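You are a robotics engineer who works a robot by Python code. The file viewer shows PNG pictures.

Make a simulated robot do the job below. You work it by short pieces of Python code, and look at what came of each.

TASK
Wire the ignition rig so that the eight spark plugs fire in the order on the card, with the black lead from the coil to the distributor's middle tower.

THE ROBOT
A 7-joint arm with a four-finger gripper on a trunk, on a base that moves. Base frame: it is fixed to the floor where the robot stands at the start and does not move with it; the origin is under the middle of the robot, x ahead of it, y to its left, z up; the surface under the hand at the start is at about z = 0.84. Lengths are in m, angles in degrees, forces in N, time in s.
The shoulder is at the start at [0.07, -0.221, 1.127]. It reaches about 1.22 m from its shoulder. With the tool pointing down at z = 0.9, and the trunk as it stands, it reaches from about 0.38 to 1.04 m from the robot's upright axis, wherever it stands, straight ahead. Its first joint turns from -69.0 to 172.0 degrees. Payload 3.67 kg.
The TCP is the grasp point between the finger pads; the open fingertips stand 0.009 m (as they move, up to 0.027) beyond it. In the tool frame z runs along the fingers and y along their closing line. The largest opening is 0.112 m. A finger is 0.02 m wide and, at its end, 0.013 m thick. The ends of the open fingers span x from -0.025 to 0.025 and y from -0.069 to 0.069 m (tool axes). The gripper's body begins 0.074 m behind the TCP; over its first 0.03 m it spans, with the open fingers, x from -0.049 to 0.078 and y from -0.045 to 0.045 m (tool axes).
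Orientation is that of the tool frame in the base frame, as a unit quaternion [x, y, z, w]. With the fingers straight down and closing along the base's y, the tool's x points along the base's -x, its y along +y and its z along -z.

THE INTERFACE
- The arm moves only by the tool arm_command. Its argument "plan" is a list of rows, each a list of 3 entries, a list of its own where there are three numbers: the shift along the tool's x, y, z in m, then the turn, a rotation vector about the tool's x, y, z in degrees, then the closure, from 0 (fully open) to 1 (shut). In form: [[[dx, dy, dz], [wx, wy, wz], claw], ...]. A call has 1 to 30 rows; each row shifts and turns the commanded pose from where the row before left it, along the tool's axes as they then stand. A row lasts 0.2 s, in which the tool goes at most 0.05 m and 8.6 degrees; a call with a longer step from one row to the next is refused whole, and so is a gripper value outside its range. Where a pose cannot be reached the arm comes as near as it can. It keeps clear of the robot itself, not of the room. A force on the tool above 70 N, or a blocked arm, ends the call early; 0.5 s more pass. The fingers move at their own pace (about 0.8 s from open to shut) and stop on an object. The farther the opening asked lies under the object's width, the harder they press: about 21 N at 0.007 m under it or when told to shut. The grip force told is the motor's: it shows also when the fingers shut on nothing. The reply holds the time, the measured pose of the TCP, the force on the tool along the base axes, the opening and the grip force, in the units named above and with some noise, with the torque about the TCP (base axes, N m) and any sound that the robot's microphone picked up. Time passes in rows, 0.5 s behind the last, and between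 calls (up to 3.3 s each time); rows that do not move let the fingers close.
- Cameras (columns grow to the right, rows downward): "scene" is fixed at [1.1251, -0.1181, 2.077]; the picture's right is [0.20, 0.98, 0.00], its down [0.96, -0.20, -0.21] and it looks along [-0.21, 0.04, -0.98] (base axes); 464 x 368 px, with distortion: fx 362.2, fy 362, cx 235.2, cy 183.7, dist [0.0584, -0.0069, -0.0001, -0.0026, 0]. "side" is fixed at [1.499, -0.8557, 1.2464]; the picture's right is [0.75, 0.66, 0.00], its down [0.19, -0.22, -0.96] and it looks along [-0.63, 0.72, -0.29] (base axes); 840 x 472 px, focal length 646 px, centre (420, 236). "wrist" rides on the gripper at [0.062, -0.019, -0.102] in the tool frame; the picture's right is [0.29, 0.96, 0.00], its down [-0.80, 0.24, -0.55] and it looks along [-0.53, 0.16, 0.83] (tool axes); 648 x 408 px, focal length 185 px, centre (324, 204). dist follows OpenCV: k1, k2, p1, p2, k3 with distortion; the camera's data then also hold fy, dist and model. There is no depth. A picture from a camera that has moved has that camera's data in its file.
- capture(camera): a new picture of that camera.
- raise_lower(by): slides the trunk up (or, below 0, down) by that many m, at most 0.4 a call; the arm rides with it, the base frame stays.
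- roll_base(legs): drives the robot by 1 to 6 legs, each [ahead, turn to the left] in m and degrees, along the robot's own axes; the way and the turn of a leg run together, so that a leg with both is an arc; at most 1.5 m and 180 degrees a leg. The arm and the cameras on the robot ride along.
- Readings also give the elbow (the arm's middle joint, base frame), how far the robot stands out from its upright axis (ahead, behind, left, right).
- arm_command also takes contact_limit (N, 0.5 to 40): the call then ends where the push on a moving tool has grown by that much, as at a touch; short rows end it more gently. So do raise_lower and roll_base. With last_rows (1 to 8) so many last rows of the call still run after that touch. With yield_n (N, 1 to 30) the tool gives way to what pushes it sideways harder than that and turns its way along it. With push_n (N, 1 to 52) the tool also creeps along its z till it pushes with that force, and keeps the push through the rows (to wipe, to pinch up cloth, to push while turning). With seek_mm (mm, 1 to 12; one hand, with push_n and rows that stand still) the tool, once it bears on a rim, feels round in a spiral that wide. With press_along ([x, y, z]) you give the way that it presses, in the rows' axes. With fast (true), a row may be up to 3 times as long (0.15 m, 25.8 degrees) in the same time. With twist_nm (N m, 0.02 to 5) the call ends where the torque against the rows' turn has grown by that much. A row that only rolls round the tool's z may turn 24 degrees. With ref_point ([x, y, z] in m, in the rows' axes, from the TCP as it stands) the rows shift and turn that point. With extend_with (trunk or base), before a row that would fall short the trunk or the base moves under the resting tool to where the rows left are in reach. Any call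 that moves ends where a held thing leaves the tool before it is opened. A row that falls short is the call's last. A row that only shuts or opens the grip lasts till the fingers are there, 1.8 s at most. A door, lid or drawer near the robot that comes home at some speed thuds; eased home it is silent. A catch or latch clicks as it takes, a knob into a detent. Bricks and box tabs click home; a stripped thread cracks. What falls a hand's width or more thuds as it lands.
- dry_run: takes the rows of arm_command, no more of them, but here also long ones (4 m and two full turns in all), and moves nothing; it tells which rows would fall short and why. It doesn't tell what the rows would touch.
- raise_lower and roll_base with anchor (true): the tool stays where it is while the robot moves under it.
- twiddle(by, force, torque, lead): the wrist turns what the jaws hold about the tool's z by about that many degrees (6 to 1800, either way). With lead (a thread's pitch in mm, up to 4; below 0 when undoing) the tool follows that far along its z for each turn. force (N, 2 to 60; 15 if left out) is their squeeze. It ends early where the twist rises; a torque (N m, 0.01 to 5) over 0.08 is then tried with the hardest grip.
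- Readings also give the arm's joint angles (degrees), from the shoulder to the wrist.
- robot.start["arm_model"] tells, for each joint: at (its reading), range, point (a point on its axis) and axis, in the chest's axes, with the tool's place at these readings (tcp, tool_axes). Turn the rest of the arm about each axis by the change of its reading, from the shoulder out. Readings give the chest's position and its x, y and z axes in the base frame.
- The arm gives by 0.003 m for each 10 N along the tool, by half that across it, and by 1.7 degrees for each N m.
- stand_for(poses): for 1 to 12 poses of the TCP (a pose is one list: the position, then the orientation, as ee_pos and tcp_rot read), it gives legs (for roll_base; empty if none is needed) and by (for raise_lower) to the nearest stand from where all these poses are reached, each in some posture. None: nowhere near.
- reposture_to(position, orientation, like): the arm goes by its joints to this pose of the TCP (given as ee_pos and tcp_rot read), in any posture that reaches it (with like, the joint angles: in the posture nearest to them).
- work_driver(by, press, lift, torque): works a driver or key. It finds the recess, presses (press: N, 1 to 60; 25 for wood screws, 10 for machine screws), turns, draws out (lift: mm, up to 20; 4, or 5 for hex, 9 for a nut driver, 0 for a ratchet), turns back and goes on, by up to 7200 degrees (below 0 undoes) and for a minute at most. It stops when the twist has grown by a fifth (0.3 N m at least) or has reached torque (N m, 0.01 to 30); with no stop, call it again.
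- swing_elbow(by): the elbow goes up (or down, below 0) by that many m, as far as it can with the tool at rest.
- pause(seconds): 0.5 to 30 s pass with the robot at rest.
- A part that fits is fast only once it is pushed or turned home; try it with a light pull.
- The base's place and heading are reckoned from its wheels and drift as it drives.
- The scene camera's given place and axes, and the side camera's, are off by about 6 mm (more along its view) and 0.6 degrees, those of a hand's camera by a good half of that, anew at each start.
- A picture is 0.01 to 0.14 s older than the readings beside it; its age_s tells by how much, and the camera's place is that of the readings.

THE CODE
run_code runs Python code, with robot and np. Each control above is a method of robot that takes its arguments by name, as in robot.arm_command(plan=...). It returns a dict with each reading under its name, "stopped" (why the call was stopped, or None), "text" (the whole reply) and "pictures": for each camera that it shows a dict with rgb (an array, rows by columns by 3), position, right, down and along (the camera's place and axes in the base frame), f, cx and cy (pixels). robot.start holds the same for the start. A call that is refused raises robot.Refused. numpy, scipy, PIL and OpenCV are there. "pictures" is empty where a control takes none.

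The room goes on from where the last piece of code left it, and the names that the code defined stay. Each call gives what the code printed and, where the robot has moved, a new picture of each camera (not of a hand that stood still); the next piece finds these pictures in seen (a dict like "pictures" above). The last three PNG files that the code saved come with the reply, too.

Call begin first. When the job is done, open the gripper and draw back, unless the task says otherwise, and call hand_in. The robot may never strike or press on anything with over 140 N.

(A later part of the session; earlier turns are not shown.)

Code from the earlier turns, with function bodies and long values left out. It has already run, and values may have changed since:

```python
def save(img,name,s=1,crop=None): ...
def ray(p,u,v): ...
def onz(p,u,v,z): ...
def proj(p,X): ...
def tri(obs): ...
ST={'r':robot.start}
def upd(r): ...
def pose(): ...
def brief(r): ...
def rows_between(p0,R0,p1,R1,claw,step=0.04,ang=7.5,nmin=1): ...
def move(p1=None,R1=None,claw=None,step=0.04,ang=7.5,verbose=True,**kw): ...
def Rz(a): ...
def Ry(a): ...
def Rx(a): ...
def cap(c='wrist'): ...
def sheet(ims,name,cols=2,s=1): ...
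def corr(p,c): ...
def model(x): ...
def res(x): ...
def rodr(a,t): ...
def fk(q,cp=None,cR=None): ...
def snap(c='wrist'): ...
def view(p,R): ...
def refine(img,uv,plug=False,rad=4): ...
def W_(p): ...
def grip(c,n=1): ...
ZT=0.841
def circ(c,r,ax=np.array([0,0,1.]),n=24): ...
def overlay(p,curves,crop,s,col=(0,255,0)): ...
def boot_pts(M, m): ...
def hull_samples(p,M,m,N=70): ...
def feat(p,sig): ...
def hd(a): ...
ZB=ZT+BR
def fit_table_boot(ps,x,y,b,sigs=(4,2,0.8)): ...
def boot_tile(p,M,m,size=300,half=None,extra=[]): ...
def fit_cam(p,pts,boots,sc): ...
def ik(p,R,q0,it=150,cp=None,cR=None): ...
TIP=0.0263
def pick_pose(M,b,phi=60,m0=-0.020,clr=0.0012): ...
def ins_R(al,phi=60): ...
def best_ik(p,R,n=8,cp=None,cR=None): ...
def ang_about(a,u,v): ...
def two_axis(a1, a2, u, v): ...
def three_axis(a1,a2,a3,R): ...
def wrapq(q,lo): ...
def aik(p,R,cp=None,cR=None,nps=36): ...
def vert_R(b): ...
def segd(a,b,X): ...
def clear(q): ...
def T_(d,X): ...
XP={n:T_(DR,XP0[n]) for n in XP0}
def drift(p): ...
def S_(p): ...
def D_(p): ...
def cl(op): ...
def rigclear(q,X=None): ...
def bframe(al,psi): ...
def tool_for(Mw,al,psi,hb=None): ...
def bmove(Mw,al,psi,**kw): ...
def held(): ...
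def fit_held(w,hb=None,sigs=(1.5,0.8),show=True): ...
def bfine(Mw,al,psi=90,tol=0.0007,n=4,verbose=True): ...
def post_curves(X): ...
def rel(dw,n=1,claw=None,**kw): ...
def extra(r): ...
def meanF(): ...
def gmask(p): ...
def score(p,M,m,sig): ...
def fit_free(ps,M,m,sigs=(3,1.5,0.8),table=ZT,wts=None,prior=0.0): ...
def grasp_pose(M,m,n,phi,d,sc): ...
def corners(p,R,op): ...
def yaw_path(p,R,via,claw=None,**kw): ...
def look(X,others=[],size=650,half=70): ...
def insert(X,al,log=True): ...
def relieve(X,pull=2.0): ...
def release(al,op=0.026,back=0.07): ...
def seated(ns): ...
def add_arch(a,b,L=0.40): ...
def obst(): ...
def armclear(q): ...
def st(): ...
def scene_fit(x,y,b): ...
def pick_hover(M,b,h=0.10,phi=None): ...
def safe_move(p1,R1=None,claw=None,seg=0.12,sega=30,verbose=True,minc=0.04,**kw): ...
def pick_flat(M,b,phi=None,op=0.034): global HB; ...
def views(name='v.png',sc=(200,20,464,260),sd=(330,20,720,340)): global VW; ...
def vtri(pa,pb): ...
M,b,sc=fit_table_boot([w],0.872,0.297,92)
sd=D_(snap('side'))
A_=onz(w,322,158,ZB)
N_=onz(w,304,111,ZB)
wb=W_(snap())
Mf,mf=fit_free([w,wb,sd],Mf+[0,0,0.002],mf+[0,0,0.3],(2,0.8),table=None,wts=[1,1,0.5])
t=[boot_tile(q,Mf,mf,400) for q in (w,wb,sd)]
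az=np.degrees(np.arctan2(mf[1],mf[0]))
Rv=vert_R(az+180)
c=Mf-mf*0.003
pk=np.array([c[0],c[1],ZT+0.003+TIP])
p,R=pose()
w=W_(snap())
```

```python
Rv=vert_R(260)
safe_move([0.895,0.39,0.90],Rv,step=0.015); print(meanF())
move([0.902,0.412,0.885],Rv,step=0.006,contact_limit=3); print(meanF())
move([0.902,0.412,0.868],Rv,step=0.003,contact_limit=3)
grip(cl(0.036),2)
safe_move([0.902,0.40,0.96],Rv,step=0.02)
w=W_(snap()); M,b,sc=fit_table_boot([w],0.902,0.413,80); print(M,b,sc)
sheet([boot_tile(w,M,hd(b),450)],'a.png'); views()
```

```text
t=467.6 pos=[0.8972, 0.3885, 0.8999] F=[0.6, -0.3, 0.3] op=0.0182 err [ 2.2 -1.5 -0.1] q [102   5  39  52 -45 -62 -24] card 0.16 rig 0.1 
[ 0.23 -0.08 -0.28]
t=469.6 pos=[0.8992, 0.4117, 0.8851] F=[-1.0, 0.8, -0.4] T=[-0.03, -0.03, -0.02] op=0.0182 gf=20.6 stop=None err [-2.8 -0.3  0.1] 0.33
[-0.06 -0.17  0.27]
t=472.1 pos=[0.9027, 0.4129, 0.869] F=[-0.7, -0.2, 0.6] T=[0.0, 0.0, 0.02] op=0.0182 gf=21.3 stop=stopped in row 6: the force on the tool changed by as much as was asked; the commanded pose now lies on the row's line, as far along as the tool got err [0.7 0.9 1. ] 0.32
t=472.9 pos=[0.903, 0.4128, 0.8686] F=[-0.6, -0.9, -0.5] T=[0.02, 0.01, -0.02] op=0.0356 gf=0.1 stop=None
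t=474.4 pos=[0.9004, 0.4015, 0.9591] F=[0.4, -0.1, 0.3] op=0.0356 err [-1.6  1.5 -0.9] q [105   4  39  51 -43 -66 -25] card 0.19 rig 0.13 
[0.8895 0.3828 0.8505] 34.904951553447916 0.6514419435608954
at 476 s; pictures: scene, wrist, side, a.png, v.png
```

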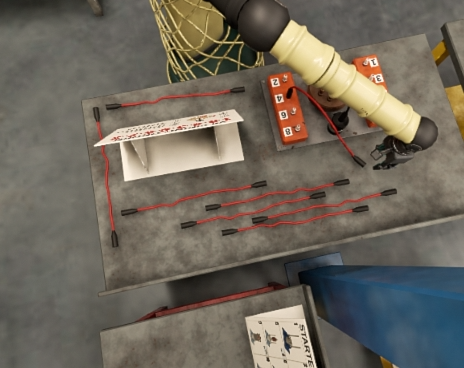

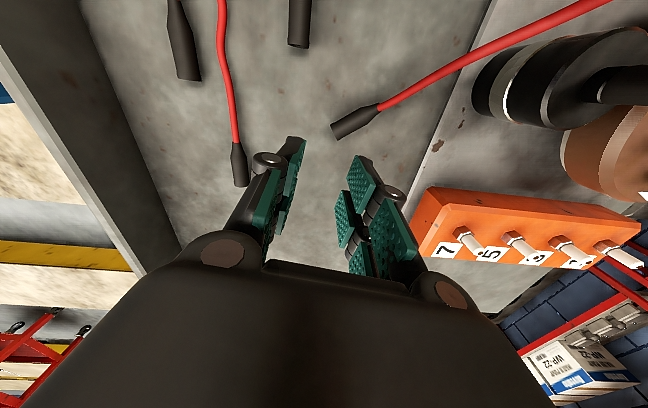

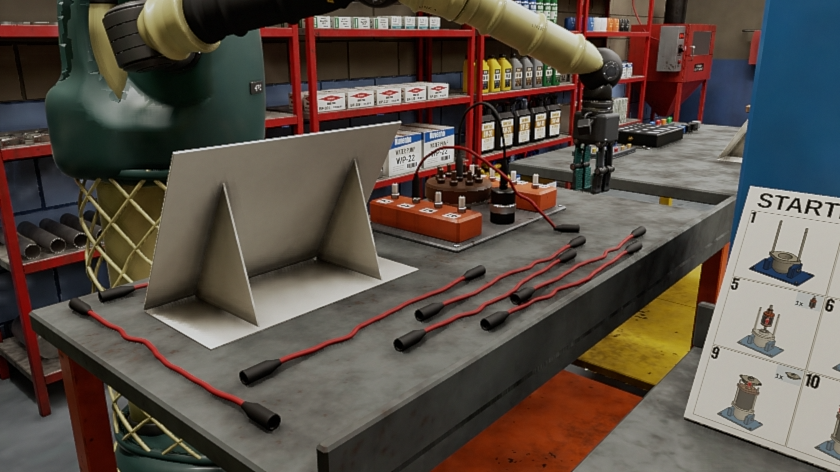

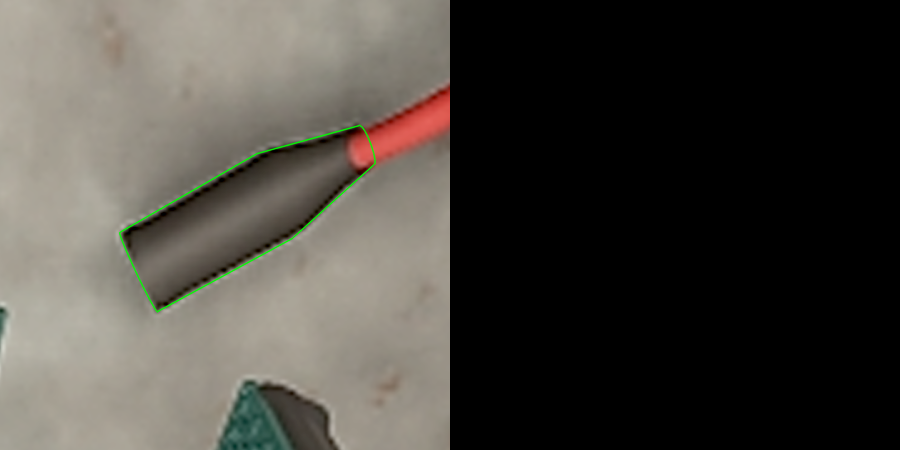

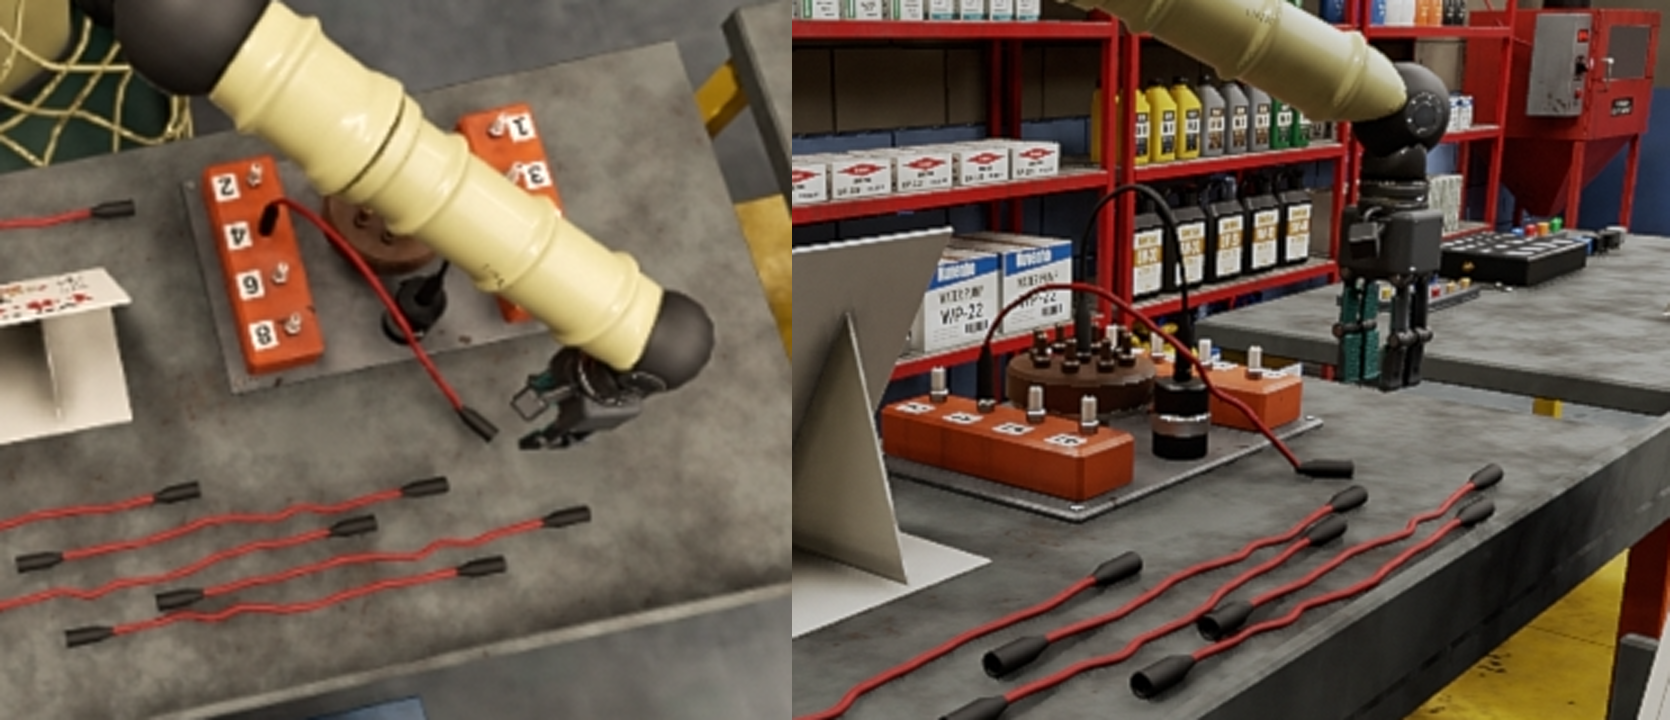

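```python
def vpick(M,b,side=180,s=0.004,op=0.032):
    Rv=vert_R(b+side); c=M-hd(b)*s; pk=np.array([c[0],c[1],ZT+0.002+TIP])
    safe_move(pk+[0,0,0.05],Rv,claw=cl(op),step=0.03)
    w=W_(snap()); M,b,sc=fit_table_boot([w],M[0],M[1],b,(2,0.8)); print(M,b,sc); t=[boot_tile(w,M,hd(b),400)]
    Rv=vert_R(b+side); c=M-hd(b)*s; pk=np.array([c[0],c[1],ZT+0.002+TIP])
    move(pk+[0,0,0.02],Rv,step=0.015,verbose=False)
    move(pk,Rv,step=0.005,contact_limit=3.5)
    r=grip(1.0,2)
    if not 0.016<r['opening']<0.021: raise RuntimeError('odd opening')
    p,R=pose(); safe_move(p+[0,0,0.025],R,step=0.015)
    w=W_(snap()); t.append(boot_tile(w,M+pose()[0]-p,hd(b),400)); sheet(t,'a.png',2)
def vplace(M,b,side=180,s=0.004,op=0.034):
    Rv=vert_R(b+side); c=np.array(M)-hd(b)*s
    safe_move([c[0],c[1],0.888],Rv,step=0.015)
    move([c[0],c[1],0.868],Rv,step=0.003,contact_limit=3)
    grip(cl(op),2); upd(robot.pause(seconds=1))
    safe_move([c[0],c[1],0.95],Rv,step=0.02)
    w=W_(snap()); M,b,sc=fit_table_boot([w],M[0],M[1],b); print(M,b,sc)
    sheet([boot_tile(w,M,hd(b),450)],'b.png',1); return M,b
vpick(M,b)
M,b=vplace([0.856,0.394,ZB],95); views()
```

```text
t=478.1 pos=[0.8873, 0.3804, 0.9196] F=[-0.1, -0.3, -0.1] op=0.0315 err [ 1.  -0.1  0.3] q [107   4  32  57 -37 -58  20] card 0.19 rig 0.11 
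[0.8903 0.383  0.8505] 34.95183003566087 0.6774567834099928
t=480.7 pos=[0.8885, 0.3802, 0.8672] F=[-0.1, -1.1, -0.4] T=[-0.01, -0.02, 0.01] op=0.0315 gf=0.1 stop=None err [ 1.5 -0.5 -2.1] 0.36
t=481.5 pos=[0.8856, 0.3795, 0.8671] F=[0.8, 0.2, 0.3] T=[-0.01, -0.02, 0.02] op=0.018 gf=20.6 stop=None
t=482.4 pos=[0.8853, 0.3805, 0.8929] F=[0.3, 0.1, 0.1] op=0.018 err [-0.3  1.   0.8] q [105   4  32  56 -38 -58  20] card 0.18 rig 0.09 
t=485.4 pos=[0.8566, 0.3894, 0.8894] F=[0.4, -0.1, 0.7] op=0.018 err [ 0.3 -0.6  1.4] q [104   7  40  61 -50 -58 -32] card 0.16 rig 0.07 
t=487.8 pos=[0.8573, 0.3909, 0.8678] F=[-0.1, 0.6, 0.3] T=[-0.03, 0.01, -0.02] op=0.018 gf=20.7 stop=stopped in row 8: the force on the tool changed by as much as was asked; the commanded pose now lies on the row's line, as far along as the tool got err [ 1.   0.9 -0.2] 0.44
t=488.6 pos=[0.8576, 0.3908, 0.8674] F=[-0.3, 0.1, 0.0] T=[-0.01, -0.06, 0.01] op=0.0344 gf=0.0 stop=None
t=491.2 pos=[0.856, 0.3928, 0.9489] F=[-0.3, 0.0, -0.2] op=0.0344 err [-0.3  2.8 -1.1] q [108   7  41  62 -48 -62 -32] card 0.19 rig 0.1 
[0.8578 0.3966 0.8505] 95.55101929942 0.6450747743159371
at 493 s; pictures: scene, wrist, side, a.png, b.png, v.png
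```

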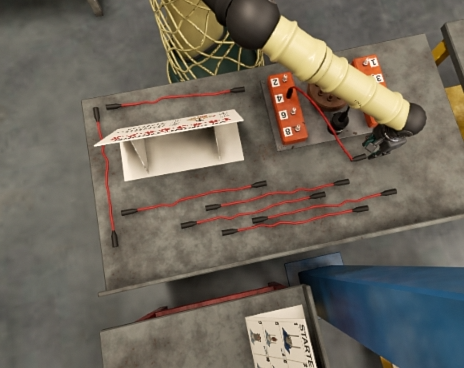

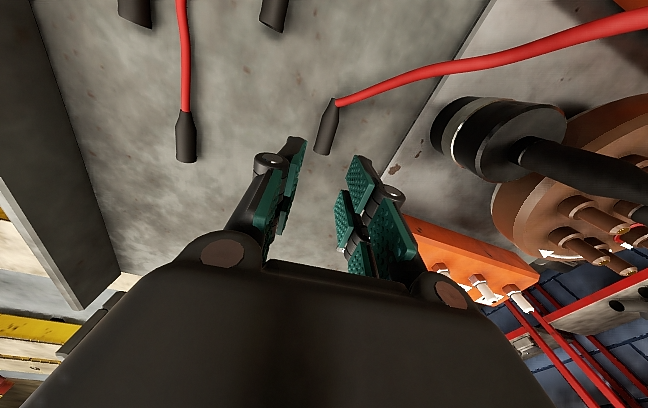

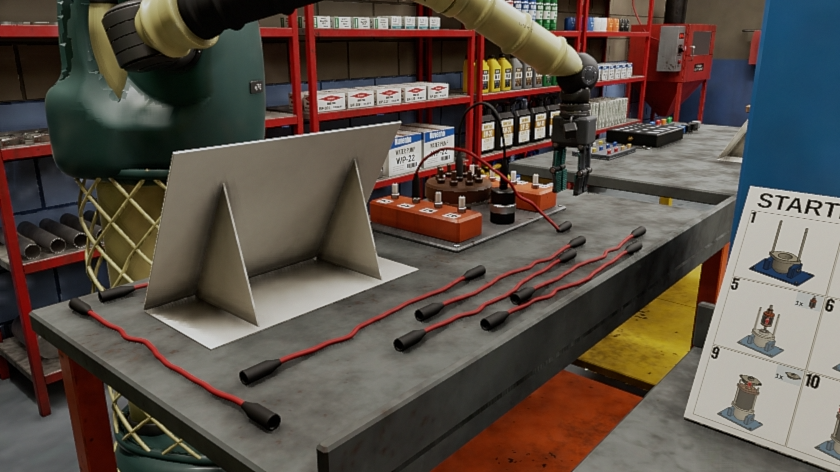

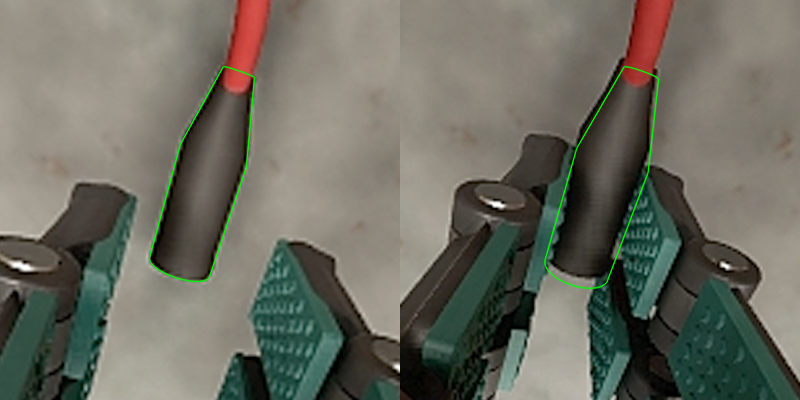

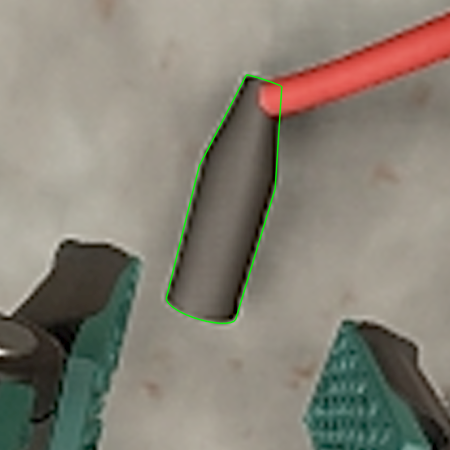

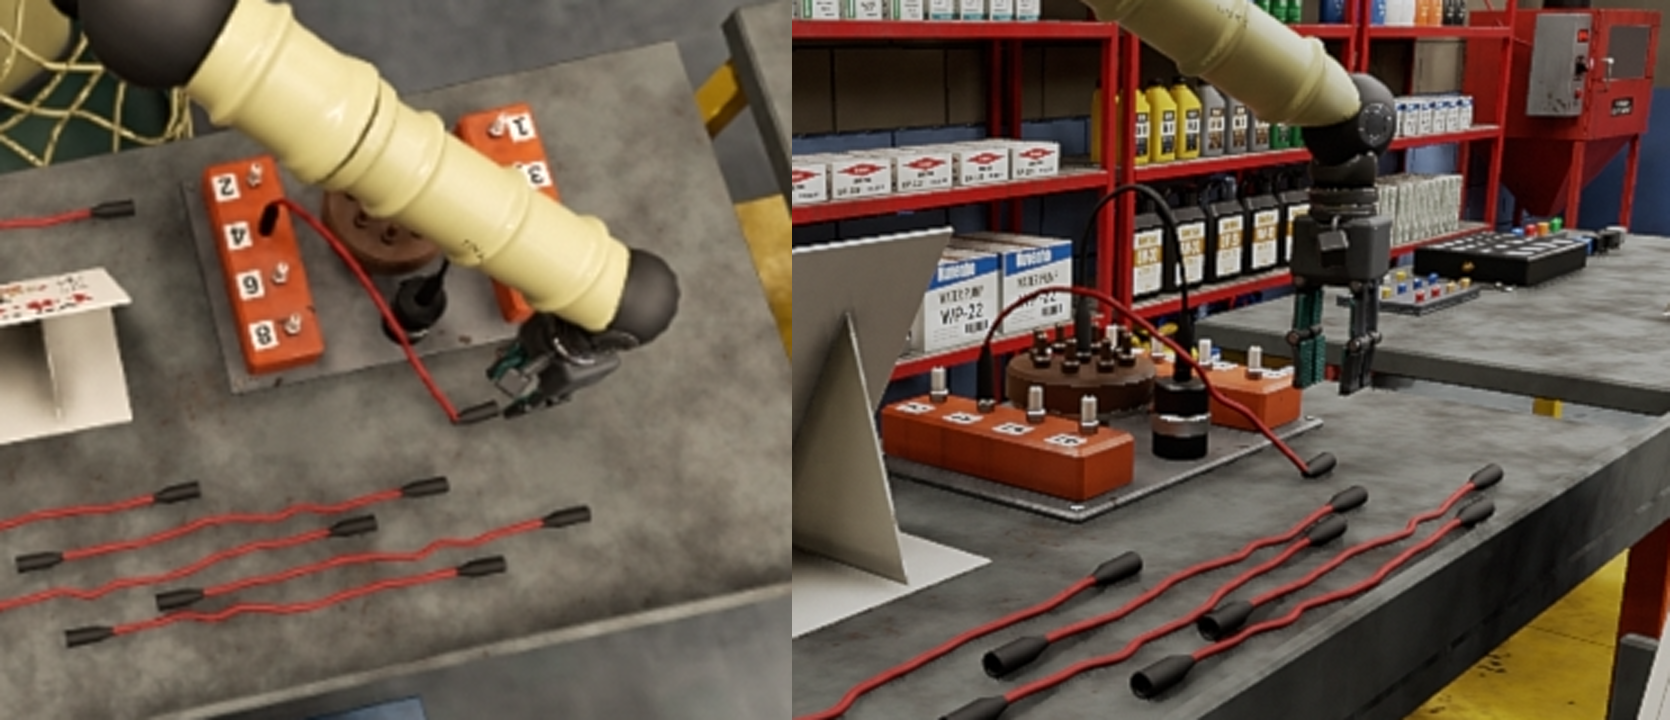

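```python
safe_move([0.89,0.39,1.03],vert_R(230))
safe_move([0.88,0.39,1.02],vert_R(150))
M0=-0.031
M,b=pick_hover(M,b,0.08,phi=38)
upd(robot.swing_elbow(by=0.15)); st()
b=pick_flat(M,b,phi=38,op=0.030)
```

```text
t=494.8 pos=[0.8872, 0.3882, 1.027] F=[0.0, -0.9, 0.1] op=0.0344 err [-2.8 -1.8 -3. ] q [113   5  35  57 -38 -66   5] card 0.24 rig 0.15 
t=498.5 pos=[0.8831, 0.389, 1.0209] F=[1.0, 0.2, 0.2] op=0.0344 err [ 3.1 -1.   0.9] q [116  -2  21  58 -20 -61  78] card 0.27 rig 0.14 
t=501.6 pos=[0.8633, 0.3674, 0.9583] F=[0.0, -0.7, 0.2] op=0.0344 err [ 2.9 -1.9 -0. ] q [114  18  30  78   4 -29 101] card 0.13 rig 0.1 
hover fit [0.8573 0.394  0.8505] 95.1 0.61
at pick: q [107.  18.  32.  75.   4. -25.  98.] e 0.0 card 0.077 rig 0.072
q [118.5, 4.9, 10.7, 77.7, 44.2, -35.3, 75.2] elbow [0.6023, 0.0134, 1.4623] card 0.163 rig 0.095 chest z 1.2459
t=504.4 pos=[0.86, 0.3663, 0.9022] F=[-0.4, 0.4, 0.2] op=0.0303 err [ 0.2 -0.3 -2.1] q [114   6  12  77  45 -32  72] card 0.13 rig 0.08 
[0.8569 0.3956 0.8505] 95.3 0.49
t=506.0 pos=[0.8591, 0.3697, 0.8879] F=[-0.7, 0.1, 0.2] T=[0.0, 0.01, 0.04] op=0.0303 gf=0.0 stop=None err [-0.4  1.5  1.3] 0.38
t=507.1 pos=[0.8579, 0.3678, 0.877] F=[0.6, -0.6, -0.8] T=[0.01, -0.02, 0.0] op=0.0303 gf=0.1 stop=None err [-1.6 -0.4 -1.6] 0.29
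corner -0.1
in tool [0.0054 0.0004 0.038 ] [ 0.7837 -0.1059  0.6121] 0.22
t=508.4 pos=[0.8583, 0.3677, 0.8766] F=[-0.5, 0.7, -1.0] T=[0.03, -0.02, 0.03] op=0.0183 gf=21.0 stop=None
{'M': array([0.0057, 0.0003, 0.0377]), 'm': array([0.7879, 0.    , 0.6158])}
t=510.2 pos=[0.8586, 0.3663, 0.9356] F=[-0.4, -1.1, -0.4] op=0.0183 err [ 0.4 -1.4 -1.1] q [117   5  11  78  45 -34  73] card 0.15 rig 0.09 
held fit [ 0.0504  0.9201  0.817   1.2004 -0.0448] [0.0061 0.0012 0.0381] [ 0.8006 -0.0008  0.5992] 0.45
at 511 s; pictures: scene, wrist, side, a.png
```

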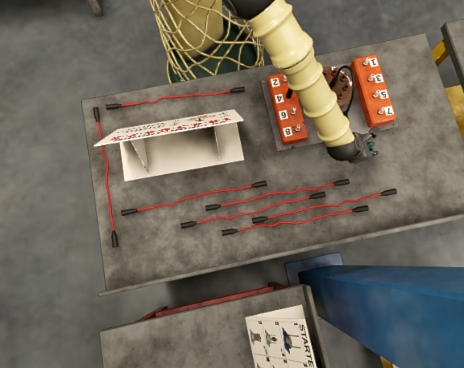

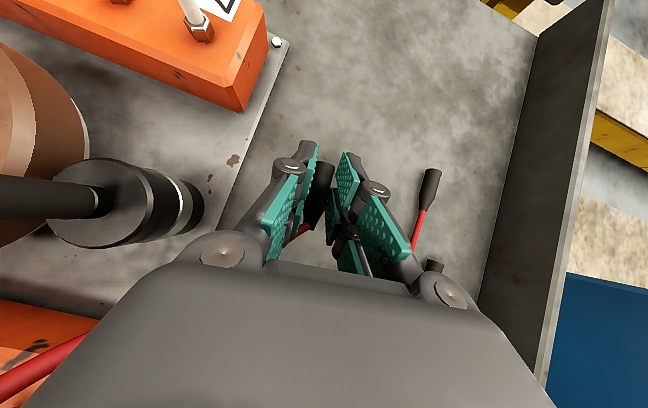

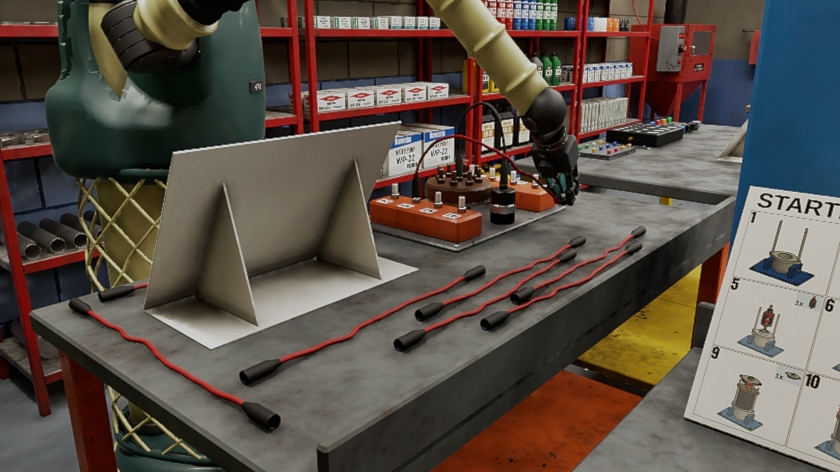

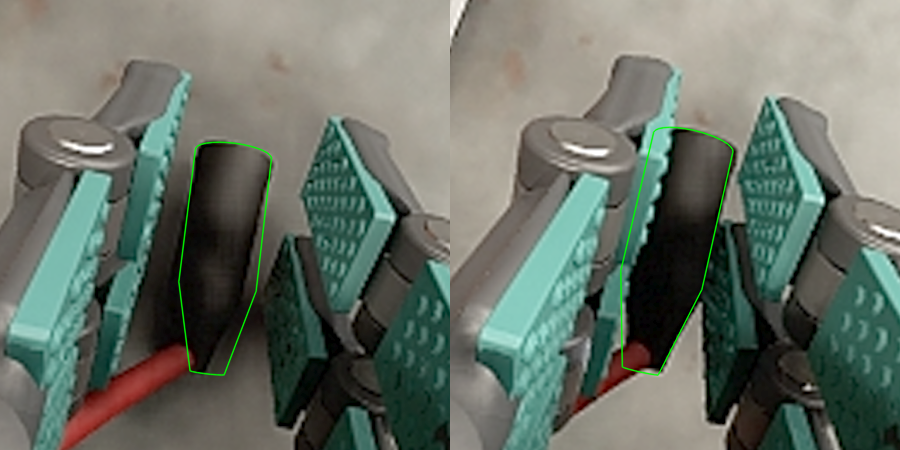

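```python
HB={'M':np.array([0.006,0.0008,0.038]),'m':np.array([0.794,0,0.608])}
p,R=tool_for(XP['T2']-[0,0,0.022],70,90); o=aik(p,R); print(len(o),o[0], max(a[2][2] for a in o))
bmove([0.85,0.39,1.05],92,15,step=0.02)
bmove([0.79,0.38,1.17],85,35,step=0.02)
bmove([0.70,0.39,1.19],78,50,step=0.02)
bmove([0.64,0.40,1.15],72,65,step=0.02)
views()
```

```text
6 (np.float64(8.594794049132815), array([106.4418, -13.7587,  30.4097,  58.411 , 147.1864, 106.4052,  -0.8588]), array([0.5355, 0.1804, 1.3593])) 1.3788644119207536
t=513.4 pos=[0.8507, 0.3714, 1.0834] F=[0.3, 0.1, 0.1] op=0.0183 err [0.8 1.5 0.6] q [130 -10  -2  77  39 -47  96] card 0.29 rig 0.13 
t=516.2 pos=[0.7867, 0.3747, 1.2075] F=[0.5, 0.4, 0.2] op=0.0183 err [-1.8  2.2 -0.2] q [140 -13   5  75  10 -62 129] card 0.37 rig 0.2 
t=517.9 pos=[0.7007, 0.3924, 1.2269] F=[-0.2, 0.1, -0.1] op=0.0183 err [ 1.  -0.1 -1.5] q [142 -15  14  74  -4 -75 151] card 0.41 rig 0.21 
t=519.4 pos=[0.6436, 0.4115, 1.1893] F=[0.9, 0.3, -0.3] op=0.0183 err [ 0.6 -0.4  2.8] q [135 -16  22  71 -13 -89 166] card 0.44 rig 0.19
at 521 s; pictures: scene, wrist, side, v.png
```

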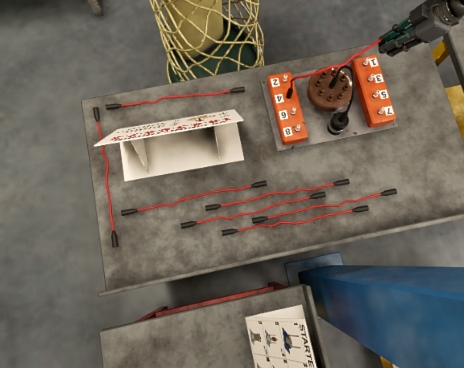

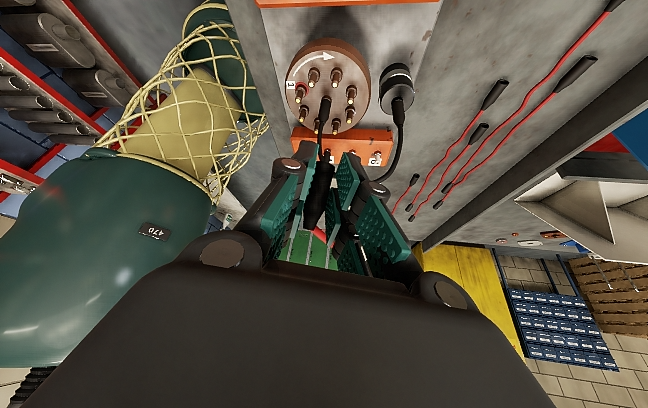

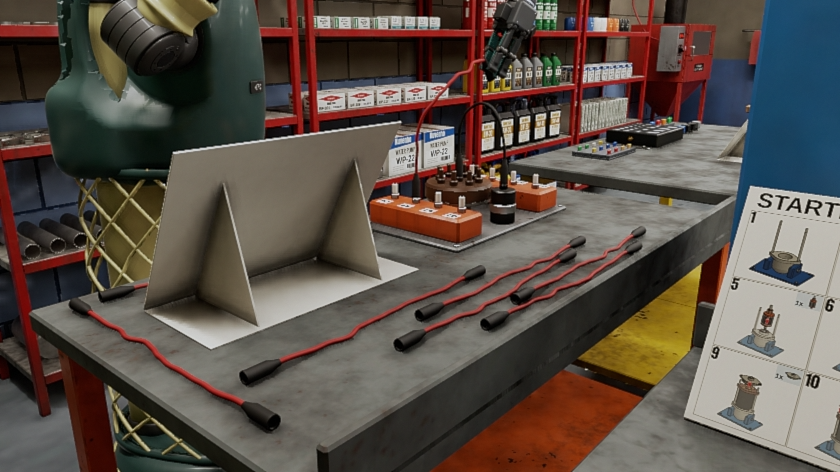

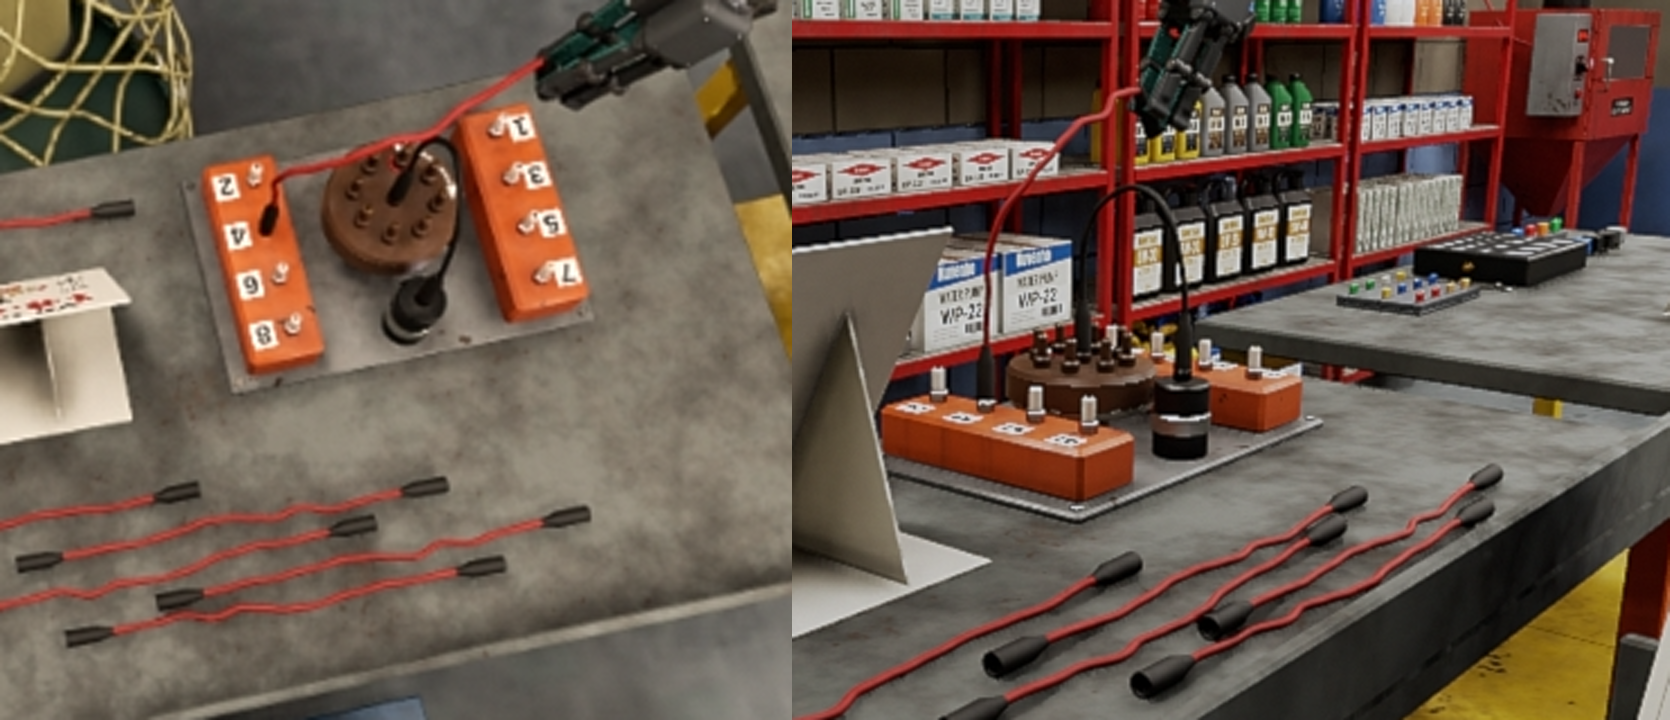

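```python
def margins(p,R,cz=None,branch=-1,cp=None,cR=None):
    cp=np.array(ST['r']['chest position']) if cp is None else np.array(cp)
    if cz: cp[2]=cz
    o=[a for a in aik(p,R,cp,cR,72) if np.sign(a[1][5])==branch and a[2][2]>1.2]
    return (round(o[0][0],1),np.round(o[0][1]).astype(int).tolist(),round(o[0][2][2],2)) if o else None
for al in (70,80,90,100):
    for cz in (1.10,1.24,1.36):
        print(al,cz,margins(*tool_for(XP['T2']-[0,0,0.022],al,90),cz),margins(*tool_for(XP['T2']+[0,0,0.02],al,90),cz))
```

```text
70 1.1 (np.float64(2.3), [122, -21, 18, 61, -17, -110, 168], np.float64(1.32)) (np.float64(2.7), [124, -20, 18, 61, -17, -112, 167], np.float64(1.34))
70 1.24 (np.float64(0.6), [111, -22, 14, 59, -18, -102, 170], np.float64(1.38)) (np.float64(1.1), [114, -22, 15, 60, -17, -104, 169], np.float64(1.41))
70 1.36 (np.float64(0.0), [88, -6, 53, 51, -59, -113, -172], np.float64(1.32)) (np.float64(0.8), [92, -5, 54, 54, -57, -114, -171], np.float64(1.35))
80 1.1 (np.float64(5.4), [122, -18, 27, 65, -30, -109, 166], np.float64(1.33)) (np.float64(3.8), [124, -17, 28, 64, -29, -111, 165], np.float64(1.35))
80 1.24 (np.float64(3.0), [111, -20, 23, 62, -31, -102, 169], np.float64(1.38)) (np.float64(3.6), [114, -19, 25, 63, -31, -104, 168], np.float64(1.41))
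80 1.36 (np.float64(1.6), [100, -21, 19, 55, -32, -98, 170], np.float64(1.41)) (np.float64(2.3), [104, -21, 21, 58, -32, -99, 170], np.float64(1.44))
90 1.1 (np.float64(6.8), [122, -16, 32, 69, -39, -107, 163], np.float64(1.34)) (np.float64(5.9), [125, -16, 33, 68, -38, -109, 162], np.float64(1.36))
90 1.24 (np.float64(4.6), [112, -18, 28, 66, -41, -100, 166], np.float64(1.39)) (np.float64(5.4), [115, -18, 30, 67, -40, -102, 166], np.float64(1.42))
90 1.36 (np.float64(2.7), [100, -18, 28, 59, -47, -98, 169], np.float64(1.41)) (np.float64(3.2), [105, -20, 26, 62, -42, -97, 167], np.float64(1.45))
100 1.1 (np.float64(8.7), [123, -14, 37, 73, -48, -105, 160], np.float64(1.35)) (np.float64(7.8), [126, -14, 38, 73, -47, -107, 159], np.float64(1.37))
100 1.24 (np.float64(6.3), [112, -17, 33, 71, -51, -99, 165], np.float64(1.4)) (np.float64(7.1), [116, -16, 35, 72, -50, -100, 164], np.float64(1.43))
100 1.36 (np.float64(4.4), [100, -17, 33, 64, -57, -97, 168], np.float64(1.42)) (np.float64(4.8), [106, -18, 31, 67, -52, -96, 166], np.float64(1.46))
at 521 s; pictures: none, as the robot has not moved
```

```python
upd(robot.raise_lower(by=-0.07,anchor=True)); st()
bmove([0.635,0.395,1.08],88,78,step=0.015)
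bmove([0.632,0.372,1.0],88,88,step=0.012)
bmove(XP['T2']+[0,0,0.018],88,90,step=0.01)
bfine(XP['T2']+[0,0,0.008],88,tol=0.001,n=3)
w=look(XP['T2'],['T1','T3']); fit_held(w); views(); st()
```

```text
q [138.2, -15.3, 23.5, 67.4, -12.9, -95.2, 165.1] elbow [0.4142, 0.1273, 1.5249] card 0.436 rig 0.189 chest z 1.1762
t=524.0 pos=[0.6329, 0.4144, 1.113] F=[-1.5, -0.6, -0.7] op=0.0183 err [-2.  -0.8  0.2] q [ 130  -17   29   67  -28 -100  158] card 0.4 rig 0.15 
t=526.7 pos=[0.6334, 0.3977, 1.0288] F=[0.3, -0.3, -0.8] op=0.0183 err [1.3 0.2 0. ] q [ 123  -21   24   67  -31 -102  160] card 0.38 rig 0.13 
t=527.9 pos=[0.6305, 0.3898, 1.005] F=[0.0, 0.5, -0.5] op=0.0183 err [-0.4  1.3 -1.6] q [ 122  -21   24   68  -32 -103  160] card 0.38 rig 0.1 
fine 1 [ 0.4 -0.3  1.4] [ 0.0036  0.0001 -1.    ]
held fit [-1.4372 -0.6764  1.4925  0.3096  0.022 ] [0.0046 0.0001 0.0394] [0.7972 0.0004 0.6037] 0.43
q [121.4, -21.3, 23.3, 67.7, -31.5, -101.7, 160.8] elbow [0.4522, 0.2049, 1.3965] card 0.373 rig 0.094 chest z 1.175
at 531 s; pictures: scene, wrist, side, a.png, v.png
```

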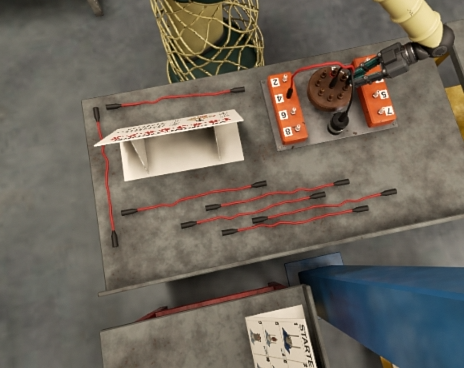

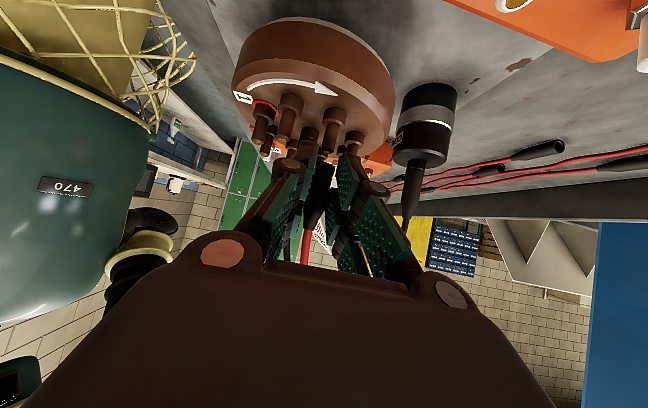

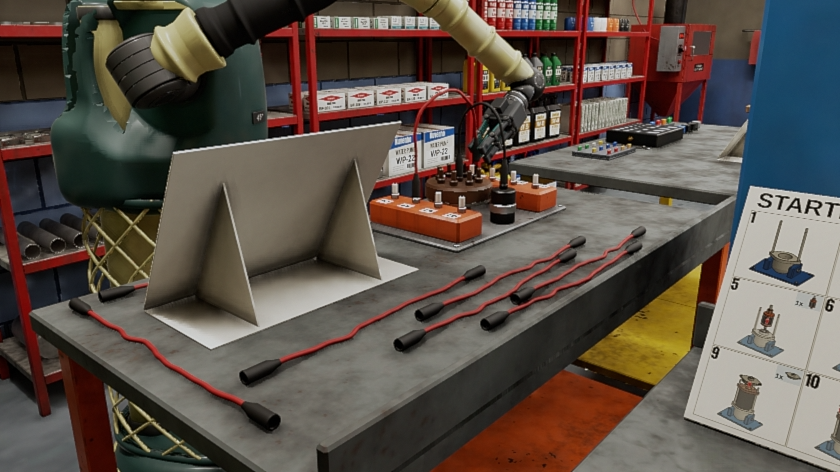

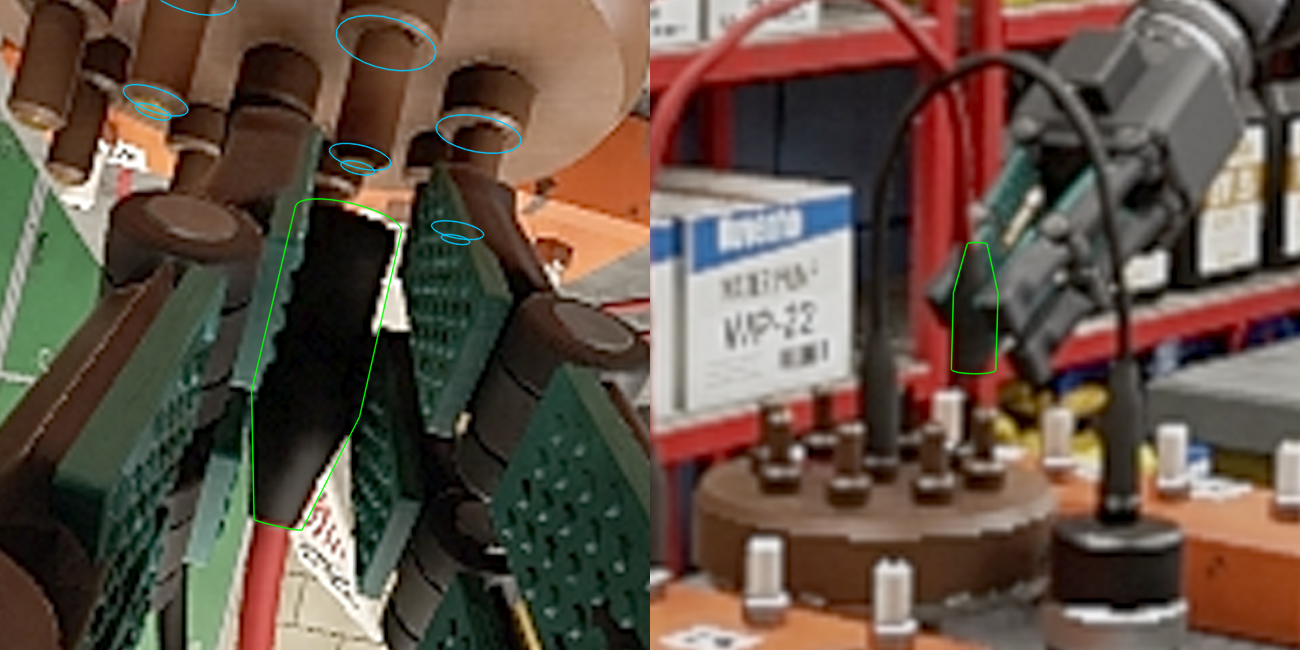

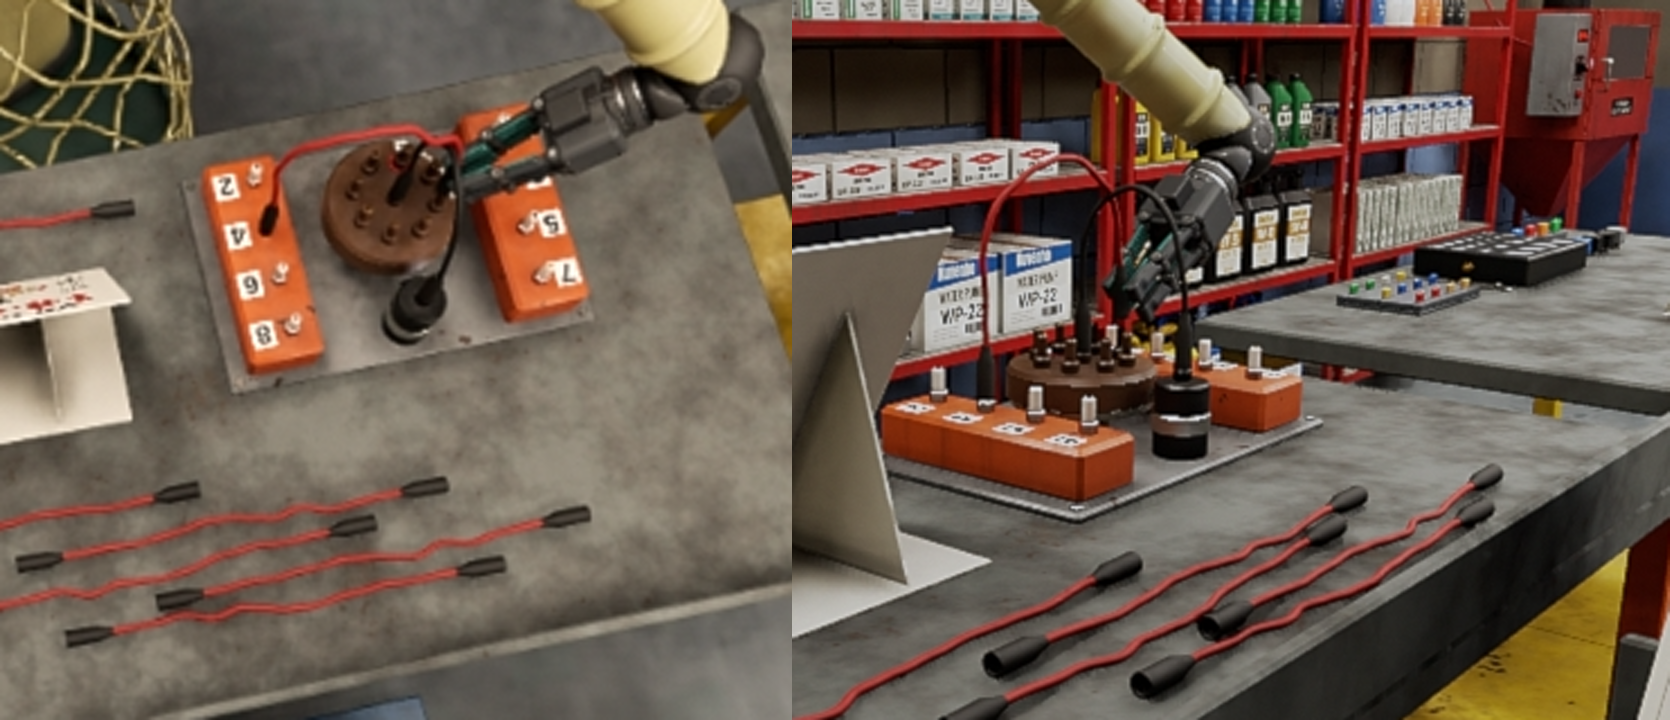

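```python
HB['M']=np.array([0.0055,0.0003,0.0385])
X=XP['T2']
ok=insert(X,88)
if ok:
    relieve(X,pull=1.0); release(88,back=0.06); seated(['T2']); add_arch('T2','P4')
else: look(X)
```

```text
[-0.6 -1.8  6.9] [-0.1 -0.1  0.2] [-0.02, 0.01, -0.02] 0.0183 []
[-0.1 -1.4  2.9] [-0.2  0.1  0.2] [-0.02, -0.03, -0.01] 0.0183 []
[-0.7 -0.2 -0.9] [0.1 0.3 0.2] [-0.03, -0.02, -0.01] 0.0183 []
[-0.7 -0.1 -2.8] [-0.3  1.6  3.2] [-0.05, 0.0, -0.01] 0.0183 []
[-1.   1.4 -2.3] [-0.7  1.8  7.6] [-0.12, 0.06, 0.0] 0.0183 []
[-1.2  1.9 -8.2] [0.4 5.1 2.6] [0.09, 0.02, -0.04] 0.0183 []
[ -1.1   1.1 -10.2] [-2.6  2.3  4.7] [-0.11, 0.09, -0.09] 0.0183 []
[ -2.    2.5 -14. ] [-2.2  2.4  2.9] [-0.04, 0.1, -0.09] 0.0183 []
[ -0.    1.8 -15.9] [-2.6  1.   6.1] [-0.14, 0.08, -0.06] 0.0183 []
[ -1.8   2.  -18.7] [-2.6  1.9  9.3] [-0.23, 0.09, -0.1] 0.0183 []
[ -1.8   2.4 -17.8] [-3.1 -0.1 13.3] [-0.43, 0.13, -0.09] 0.0183 []
[ -1.2   1.3 -21.3] [-0.1  1.8  9.6] [-0.23, 0.05, -0.01] 0.0183 ['heard: snap']
[ -0.4   2.1 -23.8] [ 0.3  2.3 11.5] [-0.34, 0.03, 0.01] 0.0183 []
[ -0.4   2.1 -23.8] [ 2.6  1.8 17.3] [-0.49, 0.02, 0.05] 0.0183 []
snapped True ['heard: snap']
pull [ 2.2  2.4 -2.4] depth 23.7 []
t=551.2 pos=[0.6301, 0.3911, 0.9672] F=[-0.2, -0.1, -0.5] T=[0.0, 0.02, -0.01] op=0.0254 gf=0.2 stop=None
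t=555.5 pos=[0.6313, 0.4526, 1.0199] F=[-0.4, -0.6, -0.1] T=[-0.02, 0.03, -0.02] op=0.0254 gf=0.1 stop=None err [0.5 0.9 0.2] 0.11
apex 1.1329313705063864
at 556 s; pictures: scene, wrist, side, s.png
```

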